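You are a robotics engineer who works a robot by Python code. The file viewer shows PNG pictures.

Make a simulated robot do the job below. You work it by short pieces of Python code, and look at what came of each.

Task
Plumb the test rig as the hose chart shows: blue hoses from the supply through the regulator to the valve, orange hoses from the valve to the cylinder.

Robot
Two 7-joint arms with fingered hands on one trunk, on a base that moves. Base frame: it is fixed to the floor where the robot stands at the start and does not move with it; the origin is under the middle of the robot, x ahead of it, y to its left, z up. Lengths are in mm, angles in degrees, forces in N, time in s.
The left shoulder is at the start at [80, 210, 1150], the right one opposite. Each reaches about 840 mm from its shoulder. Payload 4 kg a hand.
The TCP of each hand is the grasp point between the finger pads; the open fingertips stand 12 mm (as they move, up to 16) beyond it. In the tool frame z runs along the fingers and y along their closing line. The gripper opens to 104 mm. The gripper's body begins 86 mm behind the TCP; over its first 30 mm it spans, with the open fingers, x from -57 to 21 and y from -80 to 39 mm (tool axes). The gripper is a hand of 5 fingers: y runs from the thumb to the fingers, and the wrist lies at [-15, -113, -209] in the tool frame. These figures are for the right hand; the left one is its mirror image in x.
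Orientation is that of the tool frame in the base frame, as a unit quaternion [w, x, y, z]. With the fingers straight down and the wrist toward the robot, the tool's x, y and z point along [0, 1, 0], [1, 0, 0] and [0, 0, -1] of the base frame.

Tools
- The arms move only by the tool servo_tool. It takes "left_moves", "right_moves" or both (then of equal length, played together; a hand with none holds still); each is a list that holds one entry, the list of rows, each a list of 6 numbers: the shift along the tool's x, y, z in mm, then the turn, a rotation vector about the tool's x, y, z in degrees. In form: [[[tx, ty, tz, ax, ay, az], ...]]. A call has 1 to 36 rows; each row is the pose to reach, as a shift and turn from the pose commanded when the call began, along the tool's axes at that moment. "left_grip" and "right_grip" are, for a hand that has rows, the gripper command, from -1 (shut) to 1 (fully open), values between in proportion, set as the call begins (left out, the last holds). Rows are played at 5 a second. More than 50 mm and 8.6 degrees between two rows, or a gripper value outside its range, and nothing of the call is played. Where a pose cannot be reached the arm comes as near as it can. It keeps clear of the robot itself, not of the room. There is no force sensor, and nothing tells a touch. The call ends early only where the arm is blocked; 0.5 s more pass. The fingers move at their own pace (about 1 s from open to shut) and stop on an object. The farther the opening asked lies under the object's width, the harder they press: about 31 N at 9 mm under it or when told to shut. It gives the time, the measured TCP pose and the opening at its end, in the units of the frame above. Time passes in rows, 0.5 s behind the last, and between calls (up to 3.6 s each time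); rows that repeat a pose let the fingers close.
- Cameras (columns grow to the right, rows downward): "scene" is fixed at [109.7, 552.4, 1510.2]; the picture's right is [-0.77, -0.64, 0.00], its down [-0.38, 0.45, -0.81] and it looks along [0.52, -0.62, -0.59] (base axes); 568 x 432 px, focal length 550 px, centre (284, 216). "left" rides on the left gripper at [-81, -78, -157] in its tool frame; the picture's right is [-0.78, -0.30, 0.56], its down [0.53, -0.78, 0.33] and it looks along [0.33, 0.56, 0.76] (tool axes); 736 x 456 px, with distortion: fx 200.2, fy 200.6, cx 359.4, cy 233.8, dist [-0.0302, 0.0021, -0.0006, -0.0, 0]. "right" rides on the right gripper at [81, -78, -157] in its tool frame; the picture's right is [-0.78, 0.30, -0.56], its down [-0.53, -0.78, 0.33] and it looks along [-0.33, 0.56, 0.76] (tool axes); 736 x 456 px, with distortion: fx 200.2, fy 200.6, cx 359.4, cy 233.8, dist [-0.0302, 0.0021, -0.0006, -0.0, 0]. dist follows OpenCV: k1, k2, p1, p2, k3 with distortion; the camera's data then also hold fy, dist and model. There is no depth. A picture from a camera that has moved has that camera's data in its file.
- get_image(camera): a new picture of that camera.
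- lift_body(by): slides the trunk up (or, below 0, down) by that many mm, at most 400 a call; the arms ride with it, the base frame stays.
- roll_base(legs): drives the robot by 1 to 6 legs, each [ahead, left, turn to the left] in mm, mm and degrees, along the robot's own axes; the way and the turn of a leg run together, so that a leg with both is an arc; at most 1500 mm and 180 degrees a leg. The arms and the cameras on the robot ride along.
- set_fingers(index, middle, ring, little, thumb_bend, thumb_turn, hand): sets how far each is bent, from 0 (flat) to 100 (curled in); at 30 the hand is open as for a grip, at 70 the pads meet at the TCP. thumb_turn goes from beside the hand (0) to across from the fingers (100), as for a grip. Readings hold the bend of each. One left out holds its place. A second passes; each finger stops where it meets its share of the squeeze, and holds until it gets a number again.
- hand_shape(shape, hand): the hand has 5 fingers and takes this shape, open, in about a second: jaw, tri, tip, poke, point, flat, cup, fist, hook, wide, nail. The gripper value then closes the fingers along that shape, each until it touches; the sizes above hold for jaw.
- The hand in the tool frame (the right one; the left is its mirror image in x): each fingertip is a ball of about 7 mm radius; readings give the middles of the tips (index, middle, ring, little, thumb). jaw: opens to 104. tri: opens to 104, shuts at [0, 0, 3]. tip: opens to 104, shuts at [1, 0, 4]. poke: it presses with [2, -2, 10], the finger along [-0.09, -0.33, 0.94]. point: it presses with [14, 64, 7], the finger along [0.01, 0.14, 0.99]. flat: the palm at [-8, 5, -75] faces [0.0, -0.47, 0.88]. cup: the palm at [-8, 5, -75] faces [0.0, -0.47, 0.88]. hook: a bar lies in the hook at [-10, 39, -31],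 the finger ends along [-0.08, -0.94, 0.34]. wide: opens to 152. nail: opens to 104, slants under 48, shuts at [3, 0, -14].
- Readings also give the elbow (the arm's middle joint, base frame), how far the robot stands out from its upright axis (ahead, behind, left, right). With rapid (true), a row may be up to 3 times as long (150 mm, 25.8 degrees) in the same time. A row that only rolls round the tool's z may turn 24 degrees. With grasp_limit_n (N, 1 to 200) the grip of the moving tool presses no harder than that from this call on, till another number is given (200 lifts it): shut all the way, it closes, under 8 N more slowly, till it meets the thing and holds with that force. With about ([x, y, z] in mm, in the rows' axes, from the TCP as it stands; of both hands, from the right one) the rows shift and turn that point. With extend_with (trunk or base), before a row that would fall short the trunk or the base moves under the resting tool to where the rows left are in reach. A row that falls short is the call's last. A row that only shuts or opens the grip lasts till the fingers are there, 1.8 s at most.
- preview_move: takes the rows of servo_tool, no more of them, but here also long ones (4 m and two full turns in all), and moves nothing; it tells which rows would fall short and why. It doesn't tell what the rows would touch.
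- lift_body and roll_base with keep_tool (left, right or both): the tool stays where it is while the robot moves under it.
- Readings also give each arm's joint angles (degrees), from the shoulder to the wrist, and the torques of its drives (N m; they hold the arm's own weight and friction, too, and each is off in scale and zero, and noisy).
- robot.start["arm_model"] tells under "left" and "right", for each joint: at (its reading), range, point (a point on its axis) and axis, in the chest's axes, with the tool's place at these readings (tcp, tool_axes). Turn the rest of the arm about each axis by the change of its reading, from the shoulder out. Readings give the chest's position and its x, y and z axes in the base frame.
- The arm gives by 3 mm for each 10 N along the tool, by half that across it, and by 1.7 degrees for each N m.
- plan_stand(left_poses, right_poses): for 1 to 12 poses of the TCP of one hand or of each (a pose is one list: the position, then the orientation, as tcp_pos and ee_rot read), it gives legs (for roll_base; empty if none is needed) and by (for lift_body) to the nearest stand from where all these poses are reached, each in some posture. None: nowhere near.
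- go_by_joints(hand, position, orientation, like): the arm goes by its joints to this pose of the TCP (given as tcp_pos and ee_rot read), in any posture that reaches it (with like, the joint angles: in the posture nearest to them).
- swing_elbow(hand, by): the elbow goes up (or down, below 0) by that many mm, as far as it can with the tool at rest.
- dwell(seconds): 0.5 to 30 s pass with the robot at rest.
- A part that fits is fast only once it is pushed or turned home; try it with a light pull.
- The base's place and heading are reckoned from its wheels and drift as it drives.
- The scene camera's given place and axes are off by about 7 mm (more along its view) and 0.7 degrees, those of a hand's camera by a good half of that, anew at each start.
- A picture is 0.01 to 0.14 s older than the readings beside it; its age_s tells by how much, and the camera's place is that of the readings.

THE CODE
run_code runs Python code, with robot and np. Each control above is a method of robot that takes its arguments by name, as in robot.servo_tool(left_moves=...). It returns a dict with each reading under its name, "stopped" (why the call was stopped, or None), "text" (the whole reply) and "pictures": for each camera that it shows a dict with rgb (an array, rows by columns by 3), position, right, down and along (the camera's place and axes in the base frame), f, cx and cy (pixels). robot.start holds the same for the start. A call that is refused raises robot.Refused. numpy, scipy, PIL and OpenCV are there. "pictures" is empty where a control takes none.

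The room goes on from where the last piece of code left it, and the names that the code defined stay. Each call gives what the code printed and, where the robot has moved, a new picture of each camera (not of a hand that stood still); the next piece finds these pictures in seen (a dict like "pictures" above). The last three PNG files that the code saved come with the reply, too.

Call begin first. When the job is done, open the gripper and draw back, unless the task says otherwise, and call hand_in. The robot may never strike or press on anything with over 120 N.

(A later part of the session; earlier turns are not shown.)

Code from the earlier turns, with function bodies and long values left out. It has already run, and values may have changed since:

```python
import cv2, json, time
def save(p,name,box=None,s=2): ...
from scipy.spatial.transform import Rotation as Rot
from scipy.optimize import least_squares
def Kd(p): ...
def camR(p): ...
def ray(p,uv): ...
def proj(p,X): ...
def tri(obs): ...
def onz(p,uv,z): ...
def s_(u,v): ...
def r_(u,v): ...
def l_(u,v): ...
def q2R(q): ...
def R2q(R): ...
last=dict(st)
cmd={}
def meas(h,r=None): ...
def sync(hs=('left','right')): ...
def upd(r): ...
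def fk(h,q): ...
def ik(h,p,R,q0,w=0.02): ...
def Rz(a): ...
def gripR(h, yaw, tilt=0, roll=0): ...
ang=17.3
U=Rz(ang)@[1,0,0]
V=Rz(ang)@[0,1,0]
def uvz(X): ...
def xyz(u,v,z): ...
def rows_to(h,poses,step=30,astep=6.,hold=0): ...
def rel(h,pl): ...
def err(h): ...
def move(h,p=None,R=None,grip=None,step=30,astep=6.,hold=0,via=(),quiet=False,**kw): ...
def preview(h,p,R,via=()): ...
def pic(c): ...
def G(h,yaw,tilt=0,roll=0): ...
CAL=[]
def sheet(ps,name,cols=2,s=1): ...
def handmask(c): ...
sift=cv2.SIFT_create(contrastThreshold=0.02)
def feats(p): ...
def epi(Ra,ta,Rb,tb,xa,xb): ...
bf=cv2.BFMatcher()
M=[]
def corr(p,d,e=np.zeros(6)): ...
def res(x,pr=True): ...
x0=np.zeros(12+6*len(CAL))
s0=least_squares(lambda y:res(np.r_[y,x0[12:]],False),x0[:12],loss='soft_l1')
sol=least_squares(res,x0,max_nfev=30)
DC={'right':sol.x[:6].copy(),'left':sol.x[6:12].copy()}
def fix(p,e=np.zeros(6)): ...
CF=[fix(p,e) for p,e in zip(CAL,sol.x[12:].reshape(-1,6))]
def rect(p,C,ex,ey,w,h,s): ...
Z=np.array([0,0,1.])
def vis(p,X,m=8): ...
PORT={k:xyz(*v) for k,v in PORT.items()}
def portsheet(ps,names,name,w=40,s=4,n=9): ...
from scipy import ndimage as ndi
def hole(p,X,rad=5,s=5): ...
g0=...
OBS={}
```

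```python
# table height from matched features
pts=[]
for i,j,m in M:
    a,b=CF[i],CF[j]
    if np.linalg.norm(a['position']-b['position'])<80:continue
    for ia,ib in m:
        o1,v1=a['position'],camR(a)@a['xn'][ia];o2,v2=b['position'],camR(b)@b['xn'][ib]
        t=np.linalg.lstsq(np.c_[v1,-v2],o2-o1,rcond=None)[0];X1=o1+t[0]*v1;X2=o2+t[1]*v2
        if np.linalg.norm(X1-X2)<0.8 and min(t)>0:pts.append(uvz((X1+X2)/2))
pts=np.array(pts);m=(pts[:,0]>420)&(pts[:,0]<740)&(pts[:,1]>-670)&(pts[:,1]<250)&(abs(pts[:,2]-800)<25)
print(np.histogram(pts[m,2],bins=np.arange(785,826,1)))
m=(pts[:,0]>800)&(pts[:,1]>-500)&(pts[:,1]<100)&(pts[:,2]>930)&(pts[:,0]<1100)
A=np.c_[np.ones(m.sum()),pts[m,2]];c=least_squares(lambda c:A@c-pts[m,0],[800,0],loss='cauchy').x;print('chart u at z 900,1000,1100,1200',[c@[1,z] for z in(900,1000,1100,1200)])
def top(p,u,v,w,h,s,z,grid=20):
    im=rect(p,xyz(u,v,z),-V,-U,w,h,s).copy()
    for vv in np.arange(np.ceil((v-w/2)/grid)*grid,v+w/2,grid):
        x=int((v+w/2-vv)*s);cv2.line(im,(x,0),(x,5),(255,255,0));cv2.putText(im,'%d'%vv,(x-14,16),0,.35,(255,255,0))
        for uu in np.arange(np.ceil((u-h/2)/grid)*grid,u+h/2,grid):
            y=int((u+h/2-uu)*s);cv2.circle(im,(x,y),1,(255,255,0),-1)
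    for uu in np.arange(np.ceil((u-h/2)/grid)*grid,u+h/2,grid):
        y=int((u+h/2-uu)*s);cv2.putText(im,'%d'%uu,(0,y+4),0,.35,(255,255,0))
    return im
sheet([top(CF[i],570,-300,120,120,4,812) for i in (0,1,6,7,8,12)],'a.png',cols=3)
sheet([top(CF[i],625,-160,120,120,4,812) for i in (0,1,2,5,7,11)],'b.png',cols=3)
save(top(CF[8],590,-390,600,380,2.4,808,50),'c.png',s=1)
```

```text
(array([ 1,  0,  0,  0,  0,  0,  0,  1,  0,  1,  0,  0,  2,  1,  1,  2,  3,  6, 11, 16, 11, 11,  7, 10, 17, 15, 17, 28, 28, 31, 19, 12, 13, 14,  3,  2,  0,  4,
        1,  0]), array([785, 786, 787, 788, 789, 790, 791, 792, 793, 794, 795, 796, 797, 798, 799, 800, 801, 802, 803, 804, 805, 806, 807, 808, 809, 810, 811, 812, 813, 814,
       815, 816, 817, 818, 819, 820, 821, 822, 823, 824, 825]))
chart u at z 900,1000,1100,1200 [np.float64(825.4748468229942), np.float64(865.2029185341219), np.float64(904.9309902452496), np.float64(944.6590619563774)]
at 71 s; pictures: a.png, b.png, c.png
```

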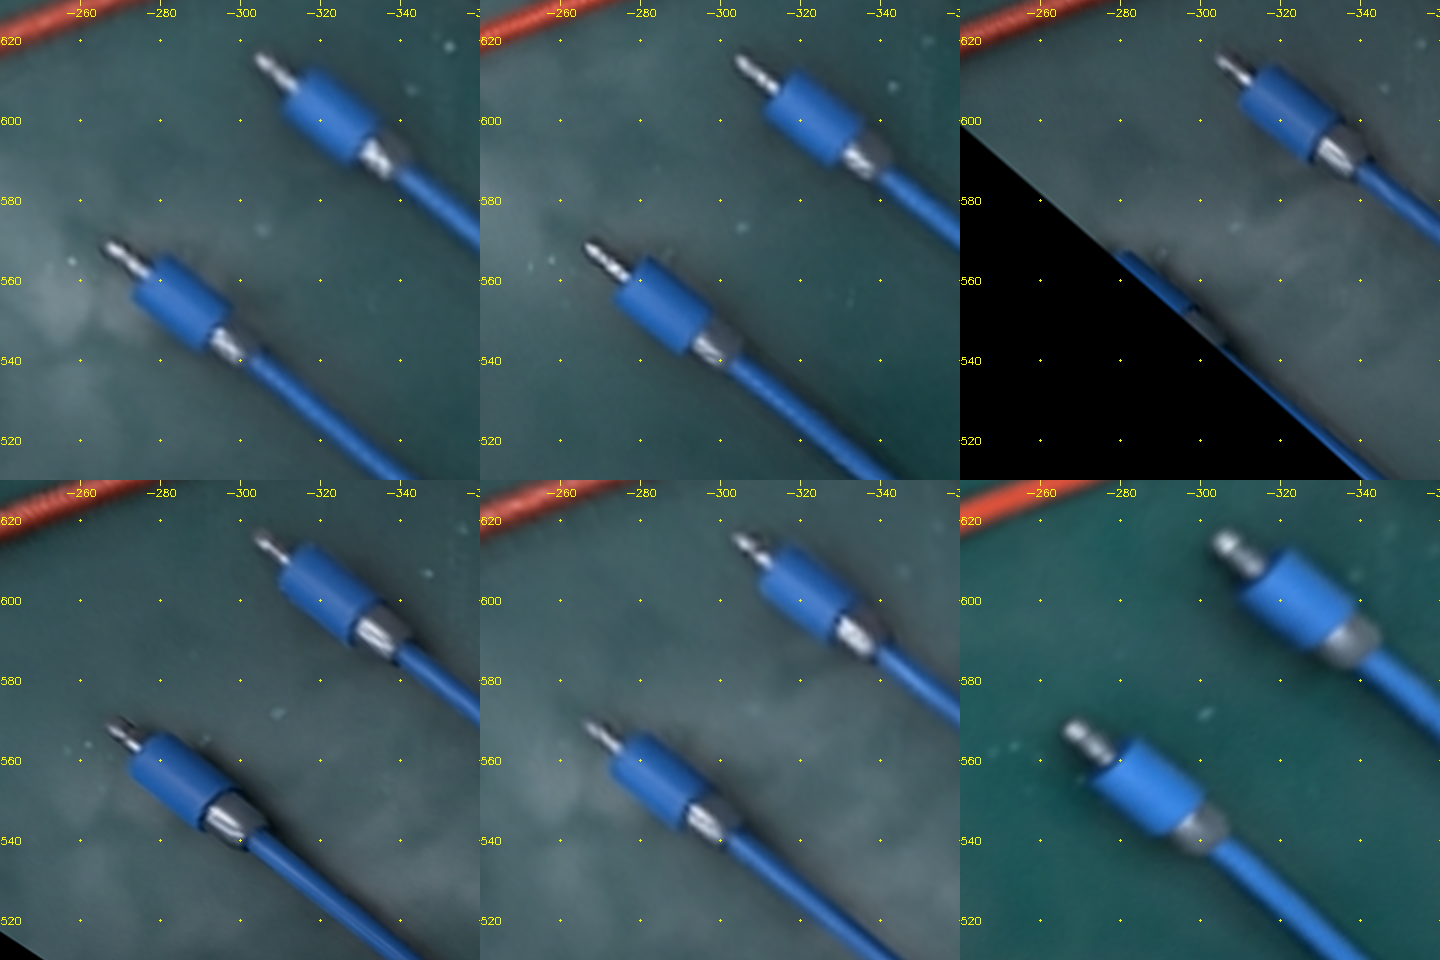

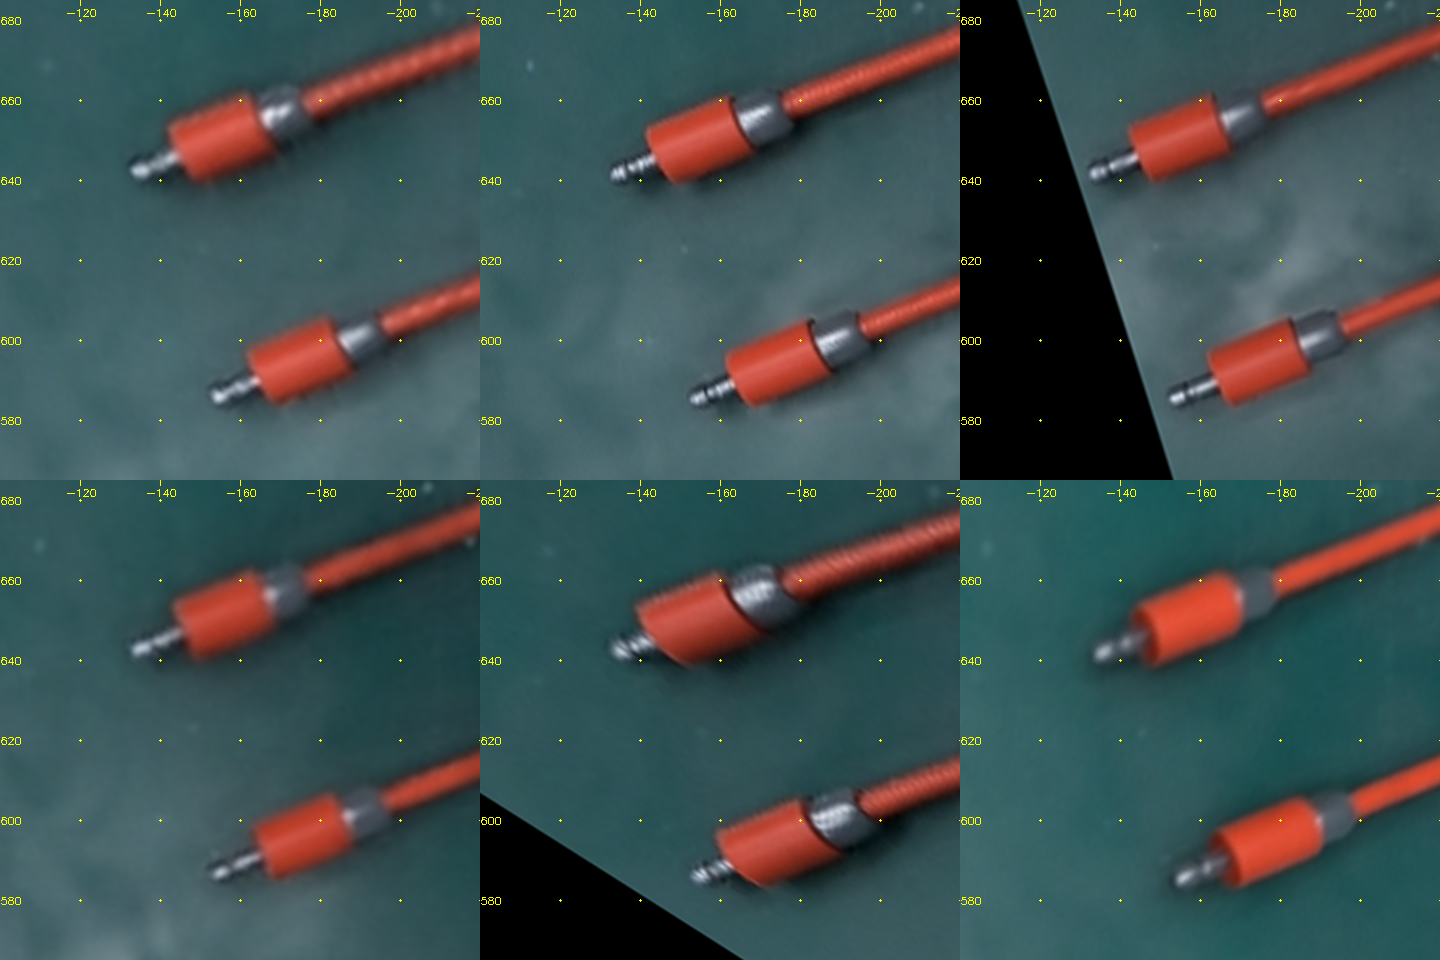

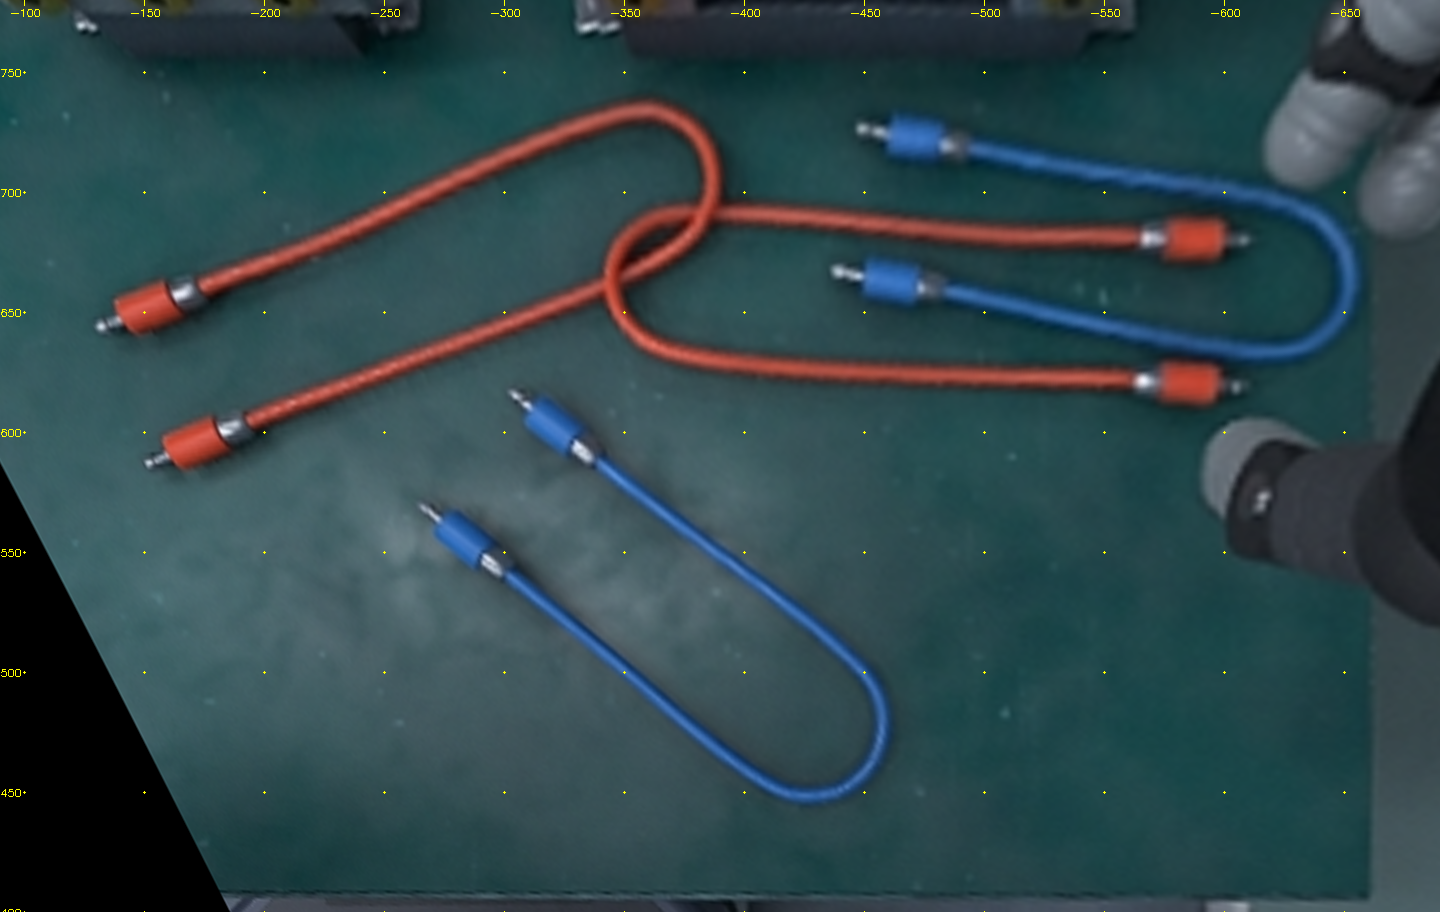

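```python
par={}
def find(a):
    while par.setdefault(a,a)!=a:a=par[a]
    return a
for i,j,m in M:
    a,b=CF[i],CF[j];e=epi(camR(a),a['position'],camR(b),b['position'],a['xn'][m[:,0]],b['xn'][m[:,1]])
    for (ia,ib),ee in zip(m,e):
        if abs(ee)<0.7:par[find((i,ia))]=find((j,ib))
tr={}
for k in list(par):tr.setdefault(find(k),[]).append(k)
MP=[];MD=[];MI=[]
for t in tr.values():
    if len(set(i for i,_ in t))<3:continue
    C=np.array([CF[i]['position'] for i,_ in t])
    X,r=tri([(CF[i],CF[i]['kp'][k]) for i,k in t]);w=uvz(X)
    D=X-C;D/=np.linalg.norm(D,axis=1)[:,None]
    if np.degrees(np.arccos(min(1,(D@D.T).min())))<15 or abs(r).max()>1.0 or np.linalg.norm(X-C[0])>1300:continue
    if 430<w[0]<745 and -680<w[1]<-120 and 805.5<w[2]<830:continue
    for i,k in t:MD.append(CF[i]['des'][k]);MI.append(len(MP))
    MP.append(X)
MP=np.array(MP);MD=np.array(MD);MI=np.array(MI);print(len(MP))
def mapmatch(p,gate=12):
    feats(p);uv=proj(p,MP);fr=(MP-p['position'])@p['along']>30
    d=1-MD@p['des'].T
    near=np.linalg.norm(uv[MI][:,None]-p['kp'][None],axis=2)<gate
    d=np.where(near&fr[MI][:,None],d,9);out={}
    for r_ in range(len(MD)):
        k=d[r_].argmin()
        if d[r_,k]<0.09 and (MI[r_] not in out or d[r_,k]<out[MI[r_]][1]):out[MI[r_]]=(k,d[r_,k])
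    ii=np.array(list(out),int);return MP[ii],p['kp'][np.array([out[i][0] for i in ii],int)]
def shift(p,d,c=None):
    c=p['position'] if c is None else c;Q=Rot.from_rotvec(d[3:],degrees=True).as_matrix();q=dict(p)
    q['position']=Q@(p['position']-c)+c+d[:3];q['right'],q['down'],q['along']=(Q@camR(p)).T;return q
def reg(p,gate=5,sd=(1,.2),v=True):
    X,uv=mapmatch(p,gate)
    if len(X)<8:print('few matches',len(X));return p
    def f(d):
        r=((proj(shift(p,d),X)-uv)/.4).ravel();return np.r_[np.sign(r)*np.sqrt(np.log1p(r*r)),d[:3]/sd[0],d[3:]/sd[1]]
    d=least_squares(lambda d:(proj(shift(p,d),X)-uv).ravel().tolist()+list(d[:3]/sd[0]*.4)+list(d[3:]/sd[1]*.4),np.zeros(6),loss='soft_l1').x
    d=least_squares(f,d).x;q=shift(p,d);e=np.linalg.norm(proj(q,X)-uv,axis=1)
    if v:print('reg',p['cam'],len(X),'inl',(e<1).sum(),uvz(d[:3]),d[3:])
    return q
for i in (1,6,11):reg(fix(CAL[i]))
def chest(bu,bv,hd,lift):return xyz(bu,bv,1150+lift),Rz(ang+hd)
def ikw(h,p,R,stand,q0):
    c,C=chest(*stand);q,e=ik(h,C.T@(p-c),C.T@R,np.array(q0,float));el=uvz(C@fk(h,q)[2][3]+c)
    return 'e%.0f q%s elbow%s'%(e,np.round(q).astype(int).tolist(),np.round(el).astype(int).tolist())
QR=[70,70,-60,110,50,-100,70]
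for stand in [(180,100,0,0),(180,100,0,100),(220,200,0,100),(220,300,0,100),(220,200,-15,100)]:
    print(stand,'pick',ikw('right',xyz(554,-286,817),G('right',52),stand,QR))
    for ro in (0,20):print('   ins',ro,ikw('right',xyz(730,162,868),G('right',0,0,ro),stand,QR))
```

```text
479
reg right 125 inl 114 [-0.22  0.39  1.11] [-0.06  0.1  -0.01]
reg right 97 inl 86 [-1.68 -0.18  0.11] [ 0.06 -0.18 -0.02]
reg left 188 inl 181 [-0.08  0.47 -0.18] [-0.07  0.02  0.11]
(180, 100, 0, 0) pick e0 q[41, 1, -10, 120, -4, -85, 6] elbow[246, -103, 850]
   ins 0 e2 q[-39, 82, -53, 2, 24, -107, 128] elbow[496, 66, 1099]
   ins 20 e0 q[-16, 76, -64, 39, 50, -108, 138] elbow[539, -45, 1070]
(180, 100, 0, 100) pick e0 q[74, -10, -37, 107, -6, -62, 0] elbow[227, -45, 958]
   ins 0 e18 q[-39, 73, -61, 2, 33, -97, 133] elbow[489, 57, 1155]
   ins 20 e0 q[-26, 62, -30, 30, 13, -99, 129] elbow[492, -4, 1094]
(220, 200, 0, 100) pick e0 q[22, 0, 32, 101, 11, -65, -18] elbow[285, 8, 951]
   ins 0 e0 q[-10, 73, -100, 47, 66, -104, 150] elbow[585, 20, 1169]
   ins 20 e0 q[2, 53, -60, 64, 32, -108, 136] elbow[529, -35, 1061]
(220, 300, 0, 100) pick e0 q[73, 16, -11, 83, 18, -66, -25] elbow[313, 28, 957]
   ins 0 e0 q[11, 65, -89, 64, 45, -110, 143] elbow[560, 22, 1123]
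   ins 20 e0 q[22, 51, -68, 74, 33, -107, 129] elbow[503, -11, 1057]
(220, 200, -15, 100) pick e0 q[62, 6, -36, 96, 5, -64, -3] elbow[233, -40, 951]
   ins 0 e0 q[-38, 69, -66, 19, 33, -102, 131] elbow[502, 71, 1134]
   ins 20 e0 q[-20, 62, -59, 43, 36, -99, 131] elbow[501, -14, 1100]
at 71 s; pictures: none, as the robot has not moved
```

```python
def goj(h,p,R,like=None):
    a=dict(hand=h,position=[float(x) for x in p],orientation=R2q(R))
    if like is not None:a['like']=[float(x) for x in like]
    r=upd(robot.go_by_joints(**a));sync([h])
    print(h,'goj',uvz(meas(h)[0]),'q',np.round(r[h+'_joint angles']).astype(int).tolist(),'elbow',uvz(np.array(last[h+'_elbow'])))
assert move('left',xyz(580,200,1080),G('left',-50,10))
goj('left',xyz(560,380,1100),G('left',-70,10),[91,80,-51,102,78,-92,27])
r=upd(robot.lift_body(by=60));sync()
assert move('right',xyz(554,-286,900),G('right',52,0),grip=-0.3,via=[(xyz(554,-330,1000),G('right',55,0))])
print(uvz(np.array(last['right_elbow'])))
upd(robot.dwell(seconds=1))
p=reg(fix(pic('right')));print(uvz(meas('right')[0]),last['right_fingertips'])
save(top(p,570,-300,120,120,6,812),'a.png',s=1)
```

```text
left at [ 578.34  201.01 1080.8 ] err [-1.66  1.01  0.8 ] [ 0.03 -0.05  0.17] open 36.0 q [-47, 89, 55, 119, -79, -93, -25]
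left goj [ 560.56  379.99 1100.1 ] q [91, 86, -53, 98, 84, -90, 27] elbow [ 202.05  434.16 1123.1 ]
right at [ 555.52 -283.84  901.2 ] err [1.52 2.16 1.2 ] [-0.13  0.19 -0.24] open 36.8 q [53, 69, -106, 121, 29, -100, 108]
[ 383.13 -516.19 1113.1 ]
reg right 52 inl 32 [ 0.04  0.39 -0.11] [-0.1   0.13 -0.18]
[ 555.49 -283.94  901.2 ] [[8.9, 25.3, 4.2], [-8.7, 25.7, 3.6], [-25.4, -7.8, -54.4], [-35.9, -6.9, -62.6], [-0.2, -26.2, 3.0]]
at 85 s; pictures: scene, right, left, a.png
```

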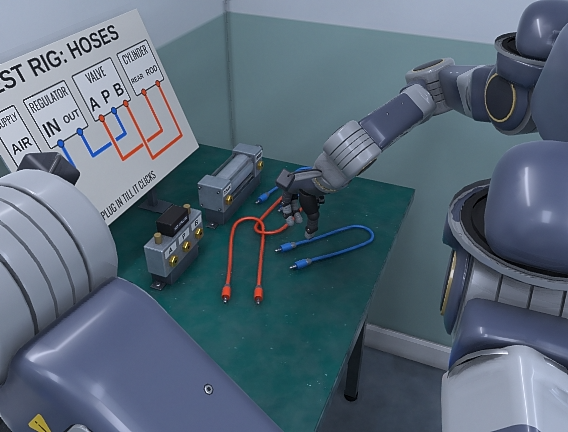

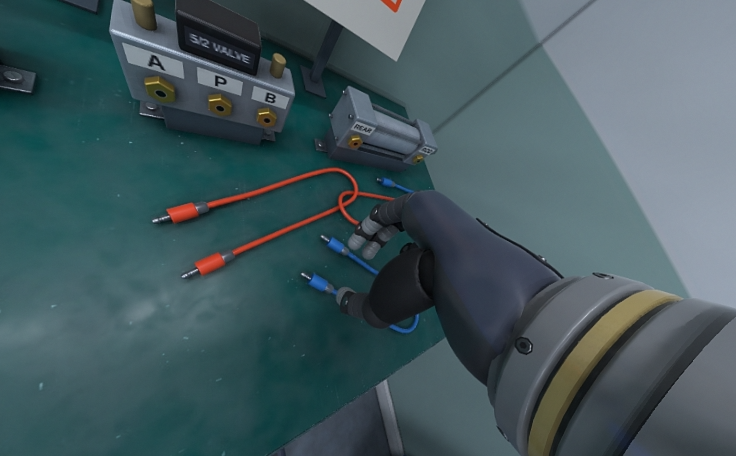

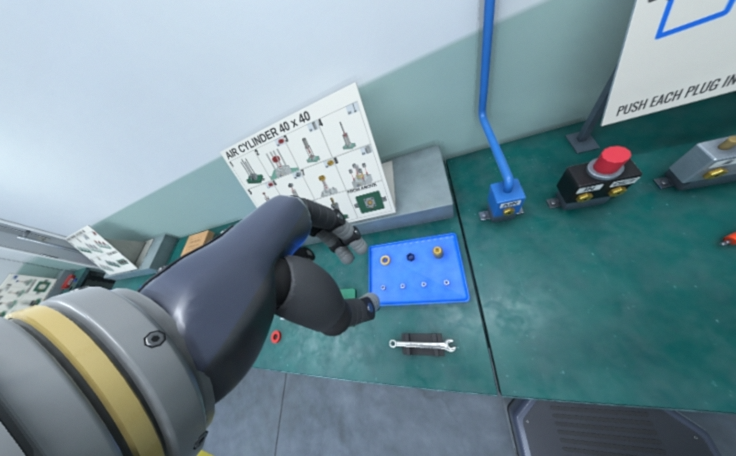

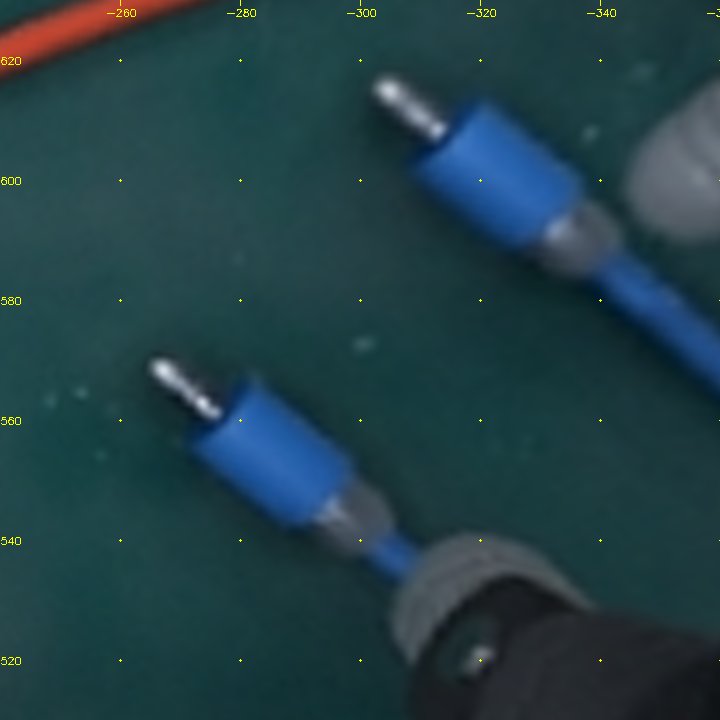

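```python
def dirv(yaw,pitch=0):
    y=np.radians(ang+yaw);t=np.radians(pitch);return np.array([np.cos(y)*np.cos(t),np.sin(y)*np.cos(t),np.sin(t)])
def yp(d):return np.degrees(np.arctan2(d@V,d@U)),np.degrees(np.arcsin(d[2]/np.linalg.norm(d)))
PL=dict(hl=11.,r=8.,tip=25.)
def ring(c,d,s,r,n=24):
    a=np.cross(d,[0.01,0.02,1]);a/=np.linalg.norm(a);b=np.cross(d,a);t=np.arange(n)*2*np.pi/n
    return c+d*s+r*(np.cos(t)[:,None]*a+np.sin(t)[:,None]*b)
def hulls(p,c,d,hl=None,r=None):
    hl=hl or PL['hl'];r=r or PL['r'];T=PL['tip'];out=[]
    for parts in([(-hl,r),(hl,r)],[(hl,3),(T-2,3),(T,1.5)],[(-hl,6.6),(-hl-4,6.6),(-hl-10,4.5)]):
        uv=proj(p,np.vstack([ring(c,d,s,rr) for s,rr in parts]))
        out.append(uv[cv2.convexHull(uv.astype(np.float32),returnPoints=False)[:,0]])
    return out
def sdpoly(H,P):
    E=np.roll(H,-1,0)-H;L=np.linalg.norm(E,axis=1);k=L>1e-6;H,E,L=H[k],E[k],L[k];N=np.c_[E[:,1],-E[:,0]]/L[:,None]
    if ((H.mean(0)-H[0])@N[0])>0:N=-N
    return ((P@N.T)-(H*N).sum(1)).max(1)
def cscore(im,col):
    f=im.astype(float)+8;R,Gc,B=f[...,0],f[...,1],f[...,2]
    s=(B-Gc)/(B+Gc) if col=='b' else (R-Gc)/(R+Gc)
    return np.clip((s-0.05)/0.17,0,1) if col=='b' else np.clip((s+0.05)/0.4,0,1)
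def fitplug(ps,c,yaw,col,pitch=0,free=(0,1,3),size=False,v=True):
    x=np.r_[uvz(c),yaw,pitch,PL['hl'],PL['r']];fr=list(free)+([5,6] if size else [])
    for sig in (2.,1.,.6):
        dat=[]
        for p in ps:
            H=hulls(p,xyz(*x[:3]),dirv(x[3],x[4]))[0];lo=np.maximum(H.min(0)-8,0).astype(int);hi=np.minimum(H.max(0)+9,p['rgb'].shape[1::-1]).astype(int)
            g=np.mgrid[lo[0]:hi[0],lo[1]:hi[1]].reshape(2,-1).T;g=g[sdpoly(H,g)<2+2*sig]
            cs=cscore(p['rgb'],col)
            if sig>.7:cs=ndi.gaussian_filter(cs,sig*.8)
            dat.append((p,g,cs[g[:,1],g[:,0]]))
        def f(y):
            z=x.copy();z[fr]=y;cc=xyz(*z[:3]);d=dirv(z[3],z[4]);o=[]
            for p,g,cs in dat:
                B,N,Fe=[1/(1+np.exp(np.clip(sdpoly(H,g)/(sig*.55),-30,30))) for H in hulls(p,cc,d,z[5],z[6])]
                s=(p['position']-cc)@d
                o.append(B*(1-N if s>z[5] else 1-Fe if s<-z[5] else 1)-cs)
            return np.concatenate(o)
        r=least_squares(f,x[fr],diff_step=None,x_scale=1,loss='soft_l1',f_scale=.3);x[fr]=r.x
    if v:print('plug',x,'rms',np.sqrt(np.mean(r.fun**2)).round(3))
    return xyz(*x[:3]),x[3],x[4]
def over(p,plugs=(),C=None,half=36,s=7,pts=(),draw=True):
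    C=plugs[0][0] if C is None else C;u,v=np.round(proj(p,C)).astype(int)
    A=np.array([[s,0,s*(half-u)],[0,s,s*(half-v)]],float)
    im=cv2.warpAffine(p['rgb'],A,(2*half*s,2*half*s),flags=cv2.INTER_CUBIC)
    im=(255*(im/255.)**0.8).astype(np.uint8)
    T=lambda q:np.round(np.atleast_2d(q)*s+A[:,2]).astype(np.int32)
    if draw:
        for c,yw,pt in plugs:
            for H in hulls(p,c,dirv(yw,pt)):cv2.polylines(im,[T(H)],True,(255,255,0),1,cv2.LINE_AA)
        for X in pts:cv2.drawMarker(im,tuple(int(a) for a in T(proj(p,X))[0]),(255,0,255),cv2.MARKER_CROSS,9,1)
    for k in range(-half,half):
        if (u+k)%10==0:cv2.line(im,((k+half)*s,0),((k+half)*s,6),(255,255,255));cv2.putText(im,str(u+k),((k+half)*s-12,17),0,.35,(255,255,255))
        if (v+k)%10==0:cv2.line(im,(0,(k+half)*s),(6,(k+half)*s),(255,255,255));cv2.putText(im,str(v+k),(7,(k+half)*s+4),0,.35,(255,255,255))
    return im
ps=[CF[i] for i in(0,1,7,8,12)]+[p]
b1b=fitplug(ps,xyz(554,-286,812),52,'b',free=(0,1,2,3,4),size=True)
o1a=fitplug([CF[i] for i in(0,1,2,5,7,11)]+[p],xyz(651,-156,812),112,'o',free=(0,1,2,3,4),size=True)
b1b=fitplug(ps,b1b[0],52,'b',free=(0,1,2,3,4))
sheet([over(q,[b1b],half=24,s=8) for q in ps]+[over(q,[o1a],half=32,s=6) for q in (CF[1],CF[2],p)],'a.png',cols=3)
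```

```text
plug [ 553.91 -286.22  810.21   51.07   -1.94   11.6     7.88] rms 0.126
plug [ 650.62 -156.08  810.99  110.98   -1.15   11.43    7.8 ] rms 0.113
plug [ 553.97 -286.13  810.36   50.89    0.74   11.      8.  ] rms 0.136
at 85 s; pictures: a.png
```

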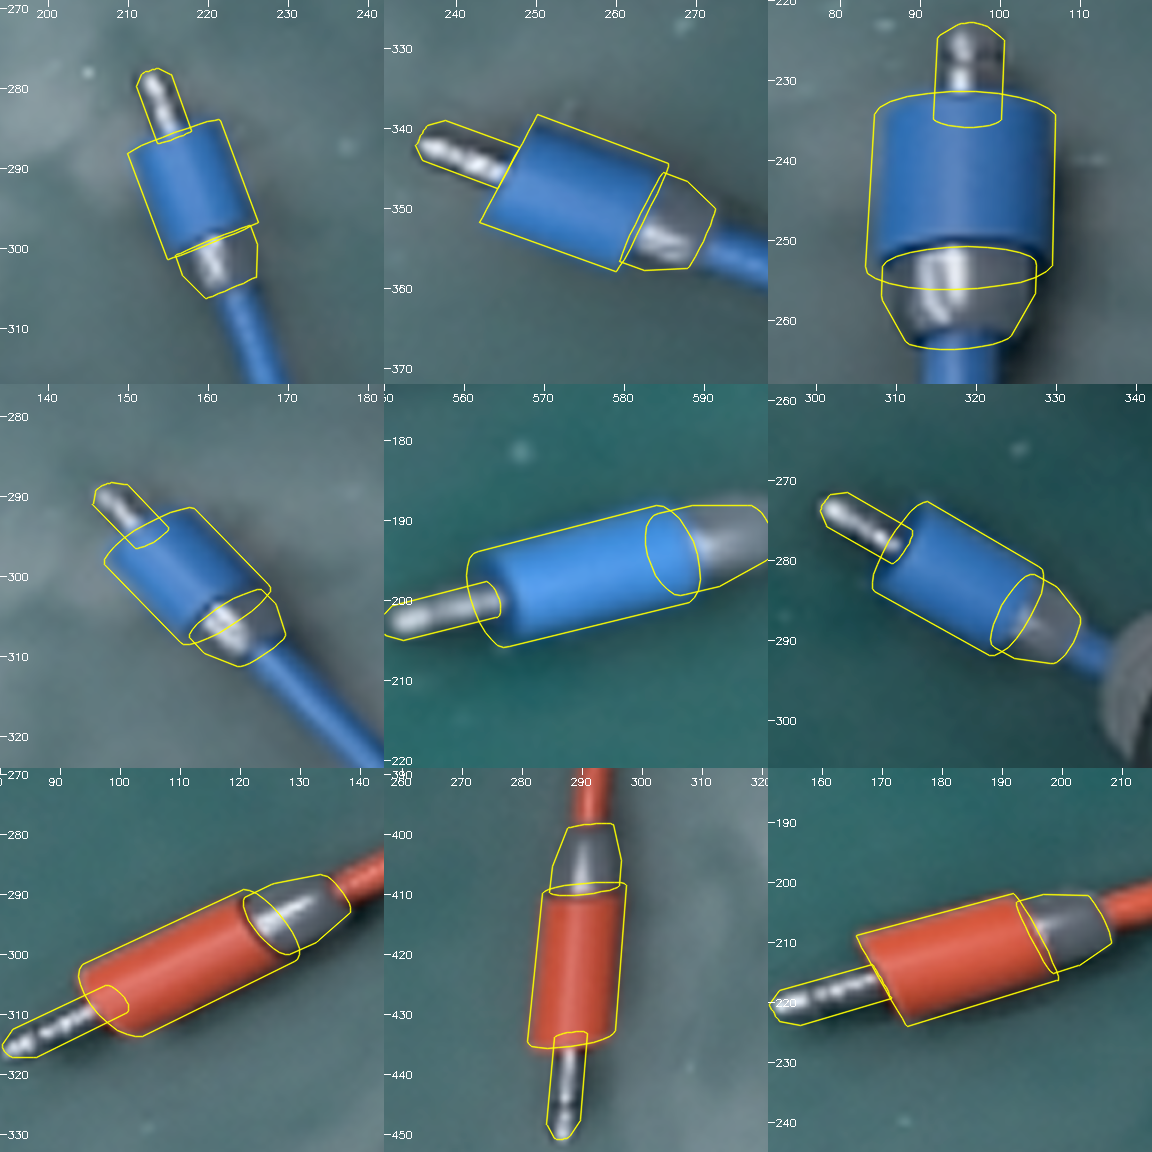

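```python
PL['hl']=11.3
def fine(h,p,R,n=3,tol=.5,v=True,**kw):
    # servo until the measured pose matches
    p=np.array(p,float)
    for i in range(n):
        pm,Rm=meas(h);e=p-pm;Q=R@Rm.T
        if np.linalg.norm(e)<tol and np.degrees(np.linalg.norm(Rot.from_matrix(Q).as_rotvec()))<.4:break
        if not move(h,cmd[h][0]+e,Q@cmd[h][1],hold=2,quiet=True,**kw):return False
    pm,Rm=meas(h)
    if v:print(h,'fine',uvz(pm),'err',uvz(pm-p),np.degrees(Rot.from_matrix(Rm@R.T).as_rotvec()),'open',last[h+'_opening'],'q',np.round(last[h+'_joint angles']).astype(int).tolist(),'elbow',uvz(np.array(last[h+'_elbow'])).round())
    return True
def tips(h):
    p,R=meas(h);return p+np.array(last[h+'_fingertips'])@R.T
c,yw,_=b1b;T=c-4.5*dirv(yw);T[2]=815.5;Rg=G('right',yw,0)
assert move('right',T+[0,0,25],Rg,step=20,hold=2)
fine('right',T+[0,0,15],Rg)
assert move('right',cmd['right'][0]-[0,0,13],step=5,hold=2)
fine('right',T,Rg)
p=reg(fix(pic('right')));pl=fitplug([p],c,yw,'b')
print([uvz(t) for t in tips('right')[[0,1,4]]])
sheet([over(p,[b1b],half=50,s=7,pts=tips('right')[[0,1,4]])],'a.png',cols=1)
```

```text
right at [ 551.16 -288.45  841.7 ] err [0.02 1.17 1.2 ] [-0.06  0.09 -0.46] open 36.8 q [55, 64, -117, 116, 20, -94, 112]
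right fine [ 549.49 -290.76  828.7 ] err [-1.64 -1.14 -1.8 ] [-0.19  0.28 -0.46] open 36.8 q [56, 63, -119, 115, 18, -92, 113] elbow [ 367. -516. 1087.]
right at [ 549.38 -291.14  817.6 ] err [ 0.57 -1.53  2.5 ] [-0.22  0.13 -0.49] open 36.8 q [55, 62, -121, 113, 17, -91, 114]
right fine [ 551.06 -289.78  814.9 ] err [-0.08 -0.16 -0.6 ] [ 0.06 -0.09  0.05] open 36.8 q [56, 62, -121, 112, 16, -90, 114] elbow [ 368. -513. 1086.]
reg right 10 inl 5 [-0.67 -0.85  0.89] [ 0.06  0.03 -0.22]
plug [ 554.12 -285.48  810.36   50.97    0.     11.3     8.  ] rms 0.11
[array([ 576.32, -298.81,  810.74]), array([ 565.54, -312.73,  811.31]), array([ 530.59, -273.42,  811.87])]
at 91 s; pictures: scene, right, a.png
```

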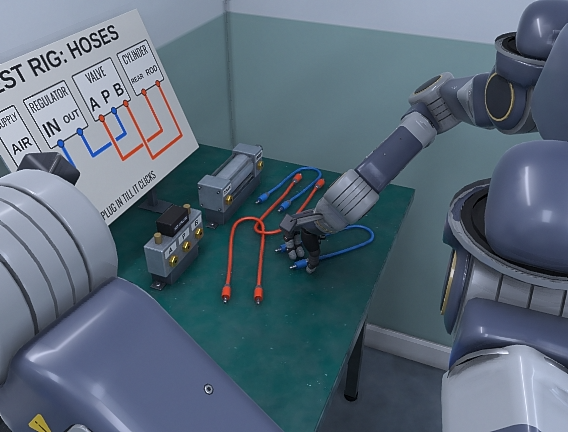

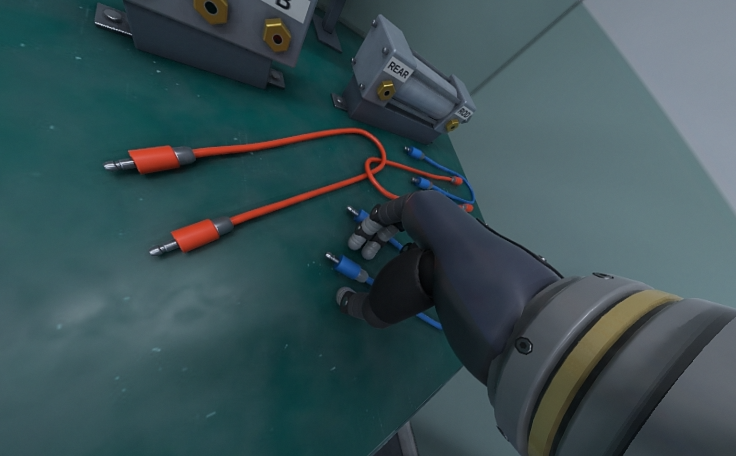

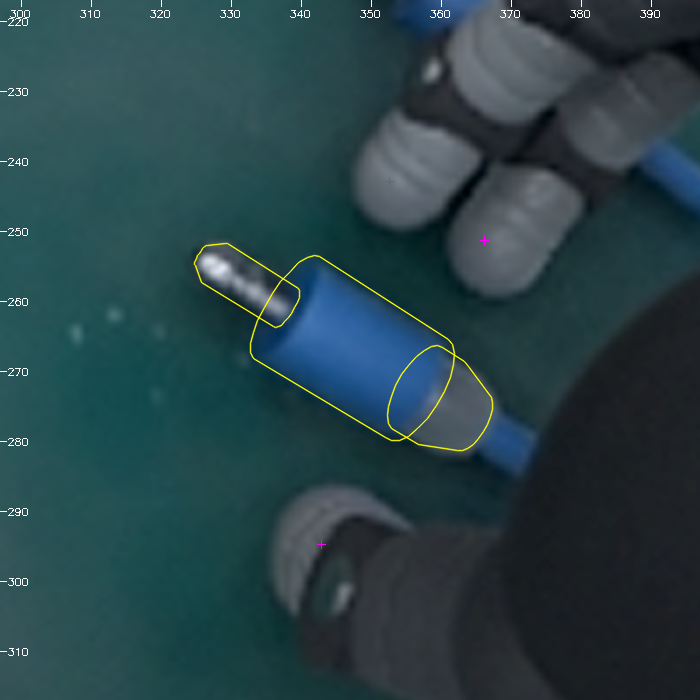

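```python
move('right',grip=-1,hold=7,grasp_limit_n=6)
print(last['right_fingertips'],last['right_bend'])
p1=fix(pic('right'))
move('right',grip=-1,hold=5,grasp_limit_n=200)
print(last['right_fingertips'],last['right_bend'])
p2=fix(pic('right'))
sheet([over(q,[b1b],half=45,s=7,pts=tips('right')[[0,1,4]]) for q in (p1,p2)],'a.png',cols=2)
```

```text
right at [ 551.34 -288.19  816.8 ] err [1.25 1.6  3.1 ] [-0.03 -0.16 -0.34] open 7.9 q [56, 62, -121, 113, 16, -90, 114]
[[9.8, 9.4, 3.6], [-8.6, 9.3, 4.7], [-24.6, -5.0, -65.0], [-37.1, -6.3, -70.3], [1.0, -14.3, 2.8]] [67.0, 69.0, 100.0, 100.0, 65.0, 100.0]
right at [ 552.19 -291.18  816.2 ] err [ 2.1  -1.39  2.5 ] [-0.06 -0.32 -0.28] open 7.8 q [56, 62, -121, 113, 16, -90, 114]
[[9.0, 8.1, 4.3], [-7.7, 7.9, 3.5], [-25.2, -6.1, -59.3], [-37.2, -8.3, -66.5], [-0.1, -13.0, 3.1]] [70.0, 69.0, 98.0, 99.0, 65.0, 100.0]
at 96 s; pictures: scene, right, a.png
```

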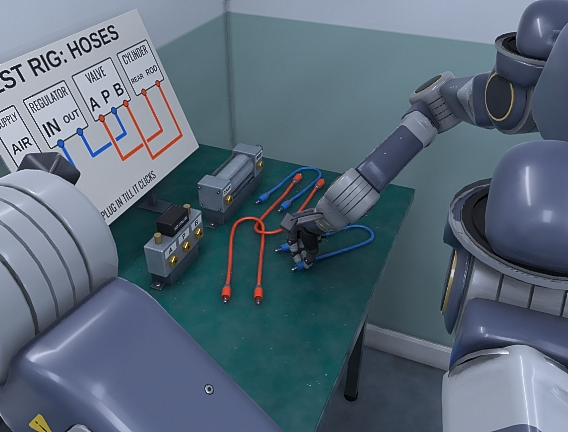

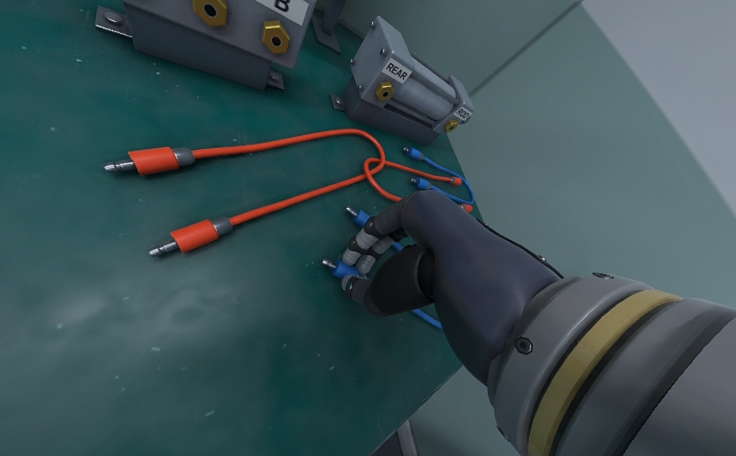

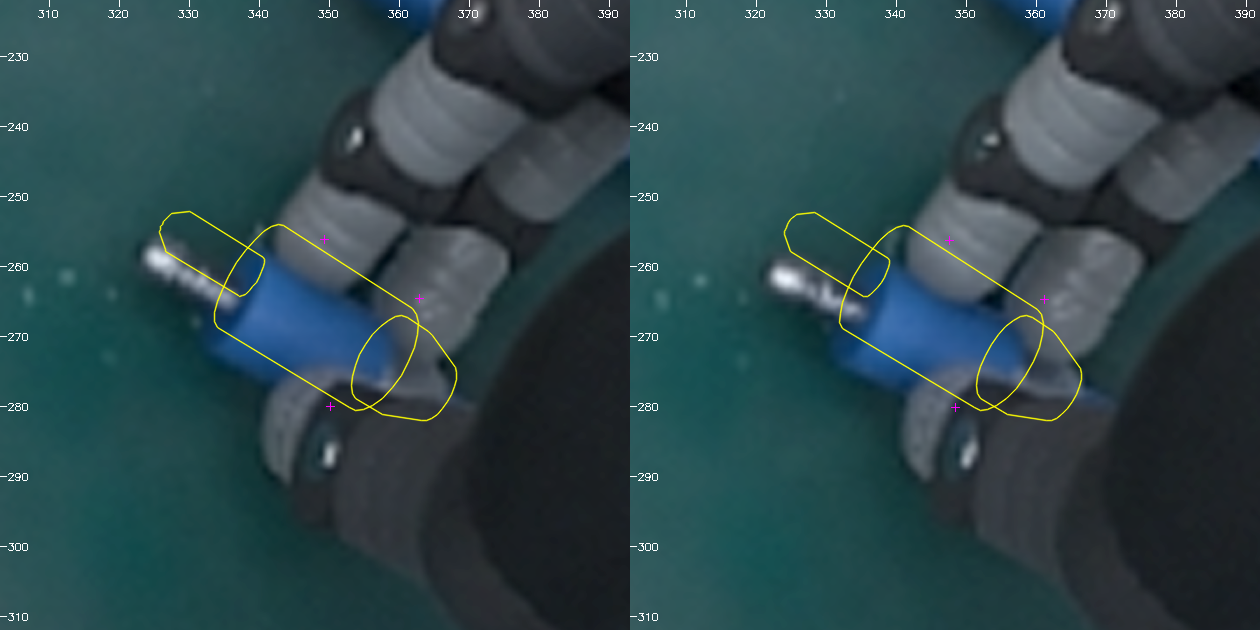

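```python
move('right',cmd['right'][0]+[0,0,50],step=6,hold=3)
print(last['right_fingertips'],last['right_bend'])
p3=fix(pic('right'));sp=pic('scene')
sheet([over(p3,C=meas('right')[0],half=45,s=7,pts=tips('right')[[0,1,4]]),over(sp,C=meas('right')[0],half=45,s=7)],'a.png',cols=2)
```

```text
right at [ 551.22 -290.25  865.1 ] err [ 1.13 -0.46  1.4 ] [-0.03 -0.16 -0.34] open 0.0 q [55, 66, -114, 119, 22, -96, 111]
[[8.4, 1.0, 2.9], [-9.5, -0.1, 1.5], [-25.6, -5.0, -64.4], [-37.3, -6.4, -69.8], [0.2, 0.1, 0.0]] [71.0, 72.0, 100.0, 100.0, 74.0, 100.0]
at 99 s; pictures: scene, right, a.png
```

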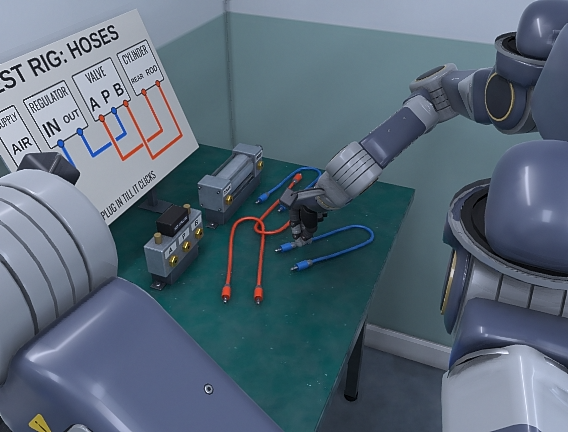

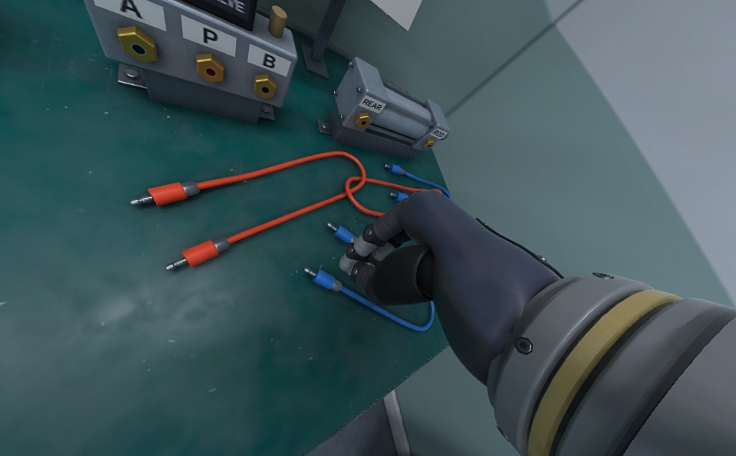

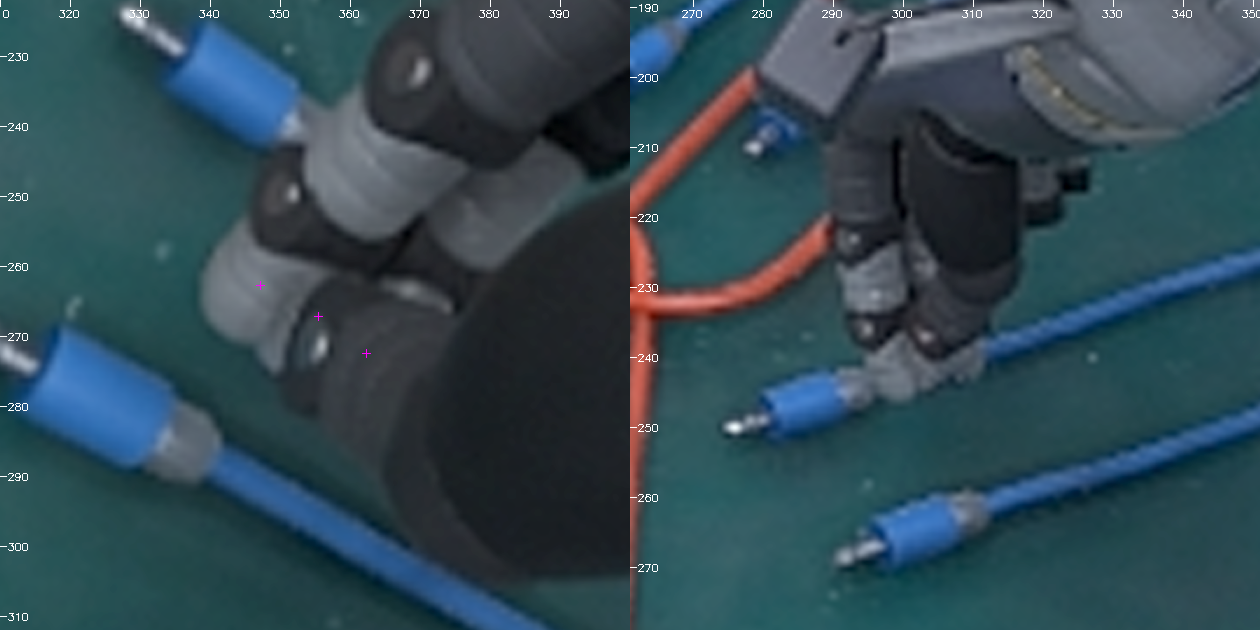

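```python
move('right',xyz(540,-220,830),grip=-0.3,step=20,hold=5)
log=[]
for z in (822,818,816,814,812,810,808,806):
    move('right',xyz(540,-220,z),step=4,hold=2,quiet=True)
    p=pic('right');log.append(p)
    print(z,'meas',uvz(meas('right')[0]),'cam',uvz(p['position']),last['right_joint torques'],np.array(last['right_fingertips'])[[0,1,4]].ravel())
    if meas('right')[0][2]-z>5:break
move('right',xyz(540,-220,840),step=10,hold=2)
```

```text
right at [ 540.72 -221.41  830.7 ] err [ 0.72 -1.41  0.7 ] [-0.03 -0.16 -0.34] open 36.8 q [40, 57, -114, 112, 19, -102, 119]
822 meas [ 541.57 -219.69  825.3 ] cam [ 530.01 -107.16  981.8 ] [0.84, 8.29, 1.56, 3.8, -0.95, -0.55, 0.21] [  8.5  25.1   4.1  -9.2  24.6   4.1   0.2 -26.3   3.3]
818 meas [ 541.21 -220.83  819.9 ] cam [ 529.98 -108.93  977.2 ] [0.17, 7.99, 2.02, 4.38, -0.95, -0.68, 0.19] [  8.5  25.1   4.1  -9.2  24.6   4.1   0.2 -26.3   3.3]
816 meas [ 542.12 -218.6   820.3 ] cam [ 531.02 -106.95  975.1 ] [0.72, 7.56, 1.75, 4.45, -0.95, -0.6, 0.23] [  8.5  25.1   4.1  -9.2  24.6   4.1   0.2 -26.3   3.3]
814 meas [ 541.15 -219.03  816.  ] cam [ 530.4  -105.92  973.6 ] [0.53, 7.48, 2.11, 4.65, -0.92, -0.73, 0.15] [  8.5  25.1   4.1  -9.2  24.6   4.1   0.2 -26.3   3.3]
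812 meas [ 540.5  -218.41  814.6 ] cam [ 531.22 -107.64  971.7 ] [0.52, 7.56, 1.73, 4.47, -0.97, -0.78, 0.23] [  8.5  25.1   4.1  -9.2  24.6   4.1   0.2 -26.3   3.3]
810 meas [ 540.2  -219.37  812.5 ] cam [ 530.14 -107.41  970.4 ] [-0.32, 7.33, 2.02, 4.23, -0.87, -0.73, 0.2] [  8.5  25.1   4.1  -9.2  24.6   4.1   0.2 -26.3   3.3]
808 meas [ 540.52 -219.36  812.2 ] cam [ 530.4  -107.59  970.2 ] [0.67, 7.59, 1.92, 3.79, -0.67, -0.51, 0.16] [  8.5  25.1   4.1  -9.2  24.6   4.1   0.2 -26.3   3.3]
806 meas [ 542.36 -219.51  811.8 ] cam [ 531.28 -107.45  968.5 ] [0.01, 6.99, 0.62, 2.37, -0.34, -0.29, 0.1] [  8.5  25.1   4.1  -9.2  24.6   4.1  -1.8 -26.6   3.1]
right at [ 542.06 -220.47  842.4 ] err [ 2.06 -0.47  2.4 ] [ 0.09  0.06 -0.09] open 36.2 q [40, 58, -112, 113, 20, -104, 118]
at 108 s; pictures: scene, right
```

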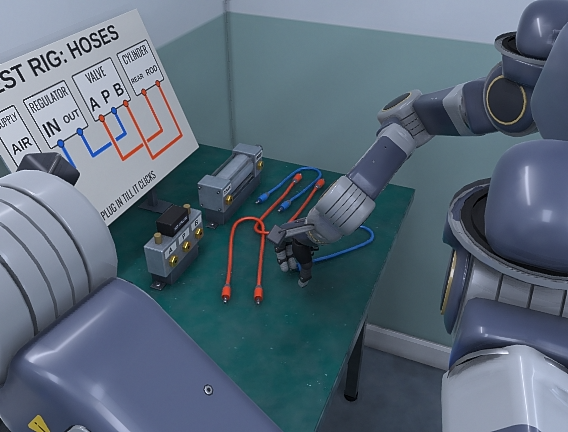

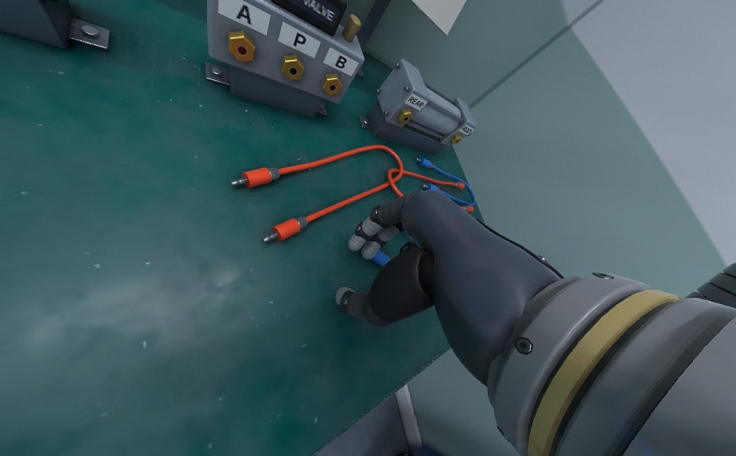

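```python
def offs(h,n=1):
    return err(h)[0]
assert move('right',xyz(551,-289,850),step=20,hold=3)
p=reg(fix(pic('right')))
b1b=fitplug([p],b1b[0],52,'b');c,yw,_=b1b
T=c-4.5*dirv(yw)-xyz(1,0,0);T[2]=809.3;Rg=G('right',yw,0)
assert move('right',T+[0,0,10],Rg,step=10,hold=1)
assert move('right',T,Rg,step=3,hold=2)
p0=fix(pic('right'))
move('right',grip=-1,hold=7,grasp_limit_n=6)
print(last['right_fingertips'],last['right_bend'])
p1=fix(pic('right'))
sheet([over(q,[b1b],half=45,s=7,pts=tips('right')[[0,1,4]]) for q in (p0,p1)],'a.png',cols=2)
```

```text
right at [ 551.19 -286.99  851.2 ] err [0.19 2.01 1.2 ] [ 0.03  0.16 -0.09] open 35.9 q [55, 65, -115, 117, 21, -94, 111]
reg right 23 inl 10 [-0.5  -0.44  0.74] [-0.21  0.11  0.13]
plug [ 550.66 -283.83  810.36   52.6     0.     11.3     8.  ] rms 0.098
right at [ 546.44 -286.46  821.3 ] err [-0.49  0.95  2.  ] [ 0.06  0.32 -0.52] open 35.9 q [56, 63, -121, 114, 17, -90, 113]
right at [ 547.49 -286.78  812.7 ] err [0.56 0.63 3.4 ] [ 0.22  0.29 -0.52] open 35.9 q [56, 62, -122, 113, 16, -89, 114]
right at [ 547.58 -286.81  813.  ] err [0.66 0.6  3.7 ] [ 0.22  0.29 -0.52] open 9.6 q [56, 62, -122, 113, 16, -89, 114]
[[9.2, 10.7, 4.1], [-9.0, 10.2, 3.6], [-24.7, -7.0, -62.7], [-36.1, -8.4, -67.8], [-0.6, -13.9, 3.1]] [66.0, 67.0, 100.0, 100.0, 65.0, 100.0]
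at 115 s; pictures: scene, right, a.png
```

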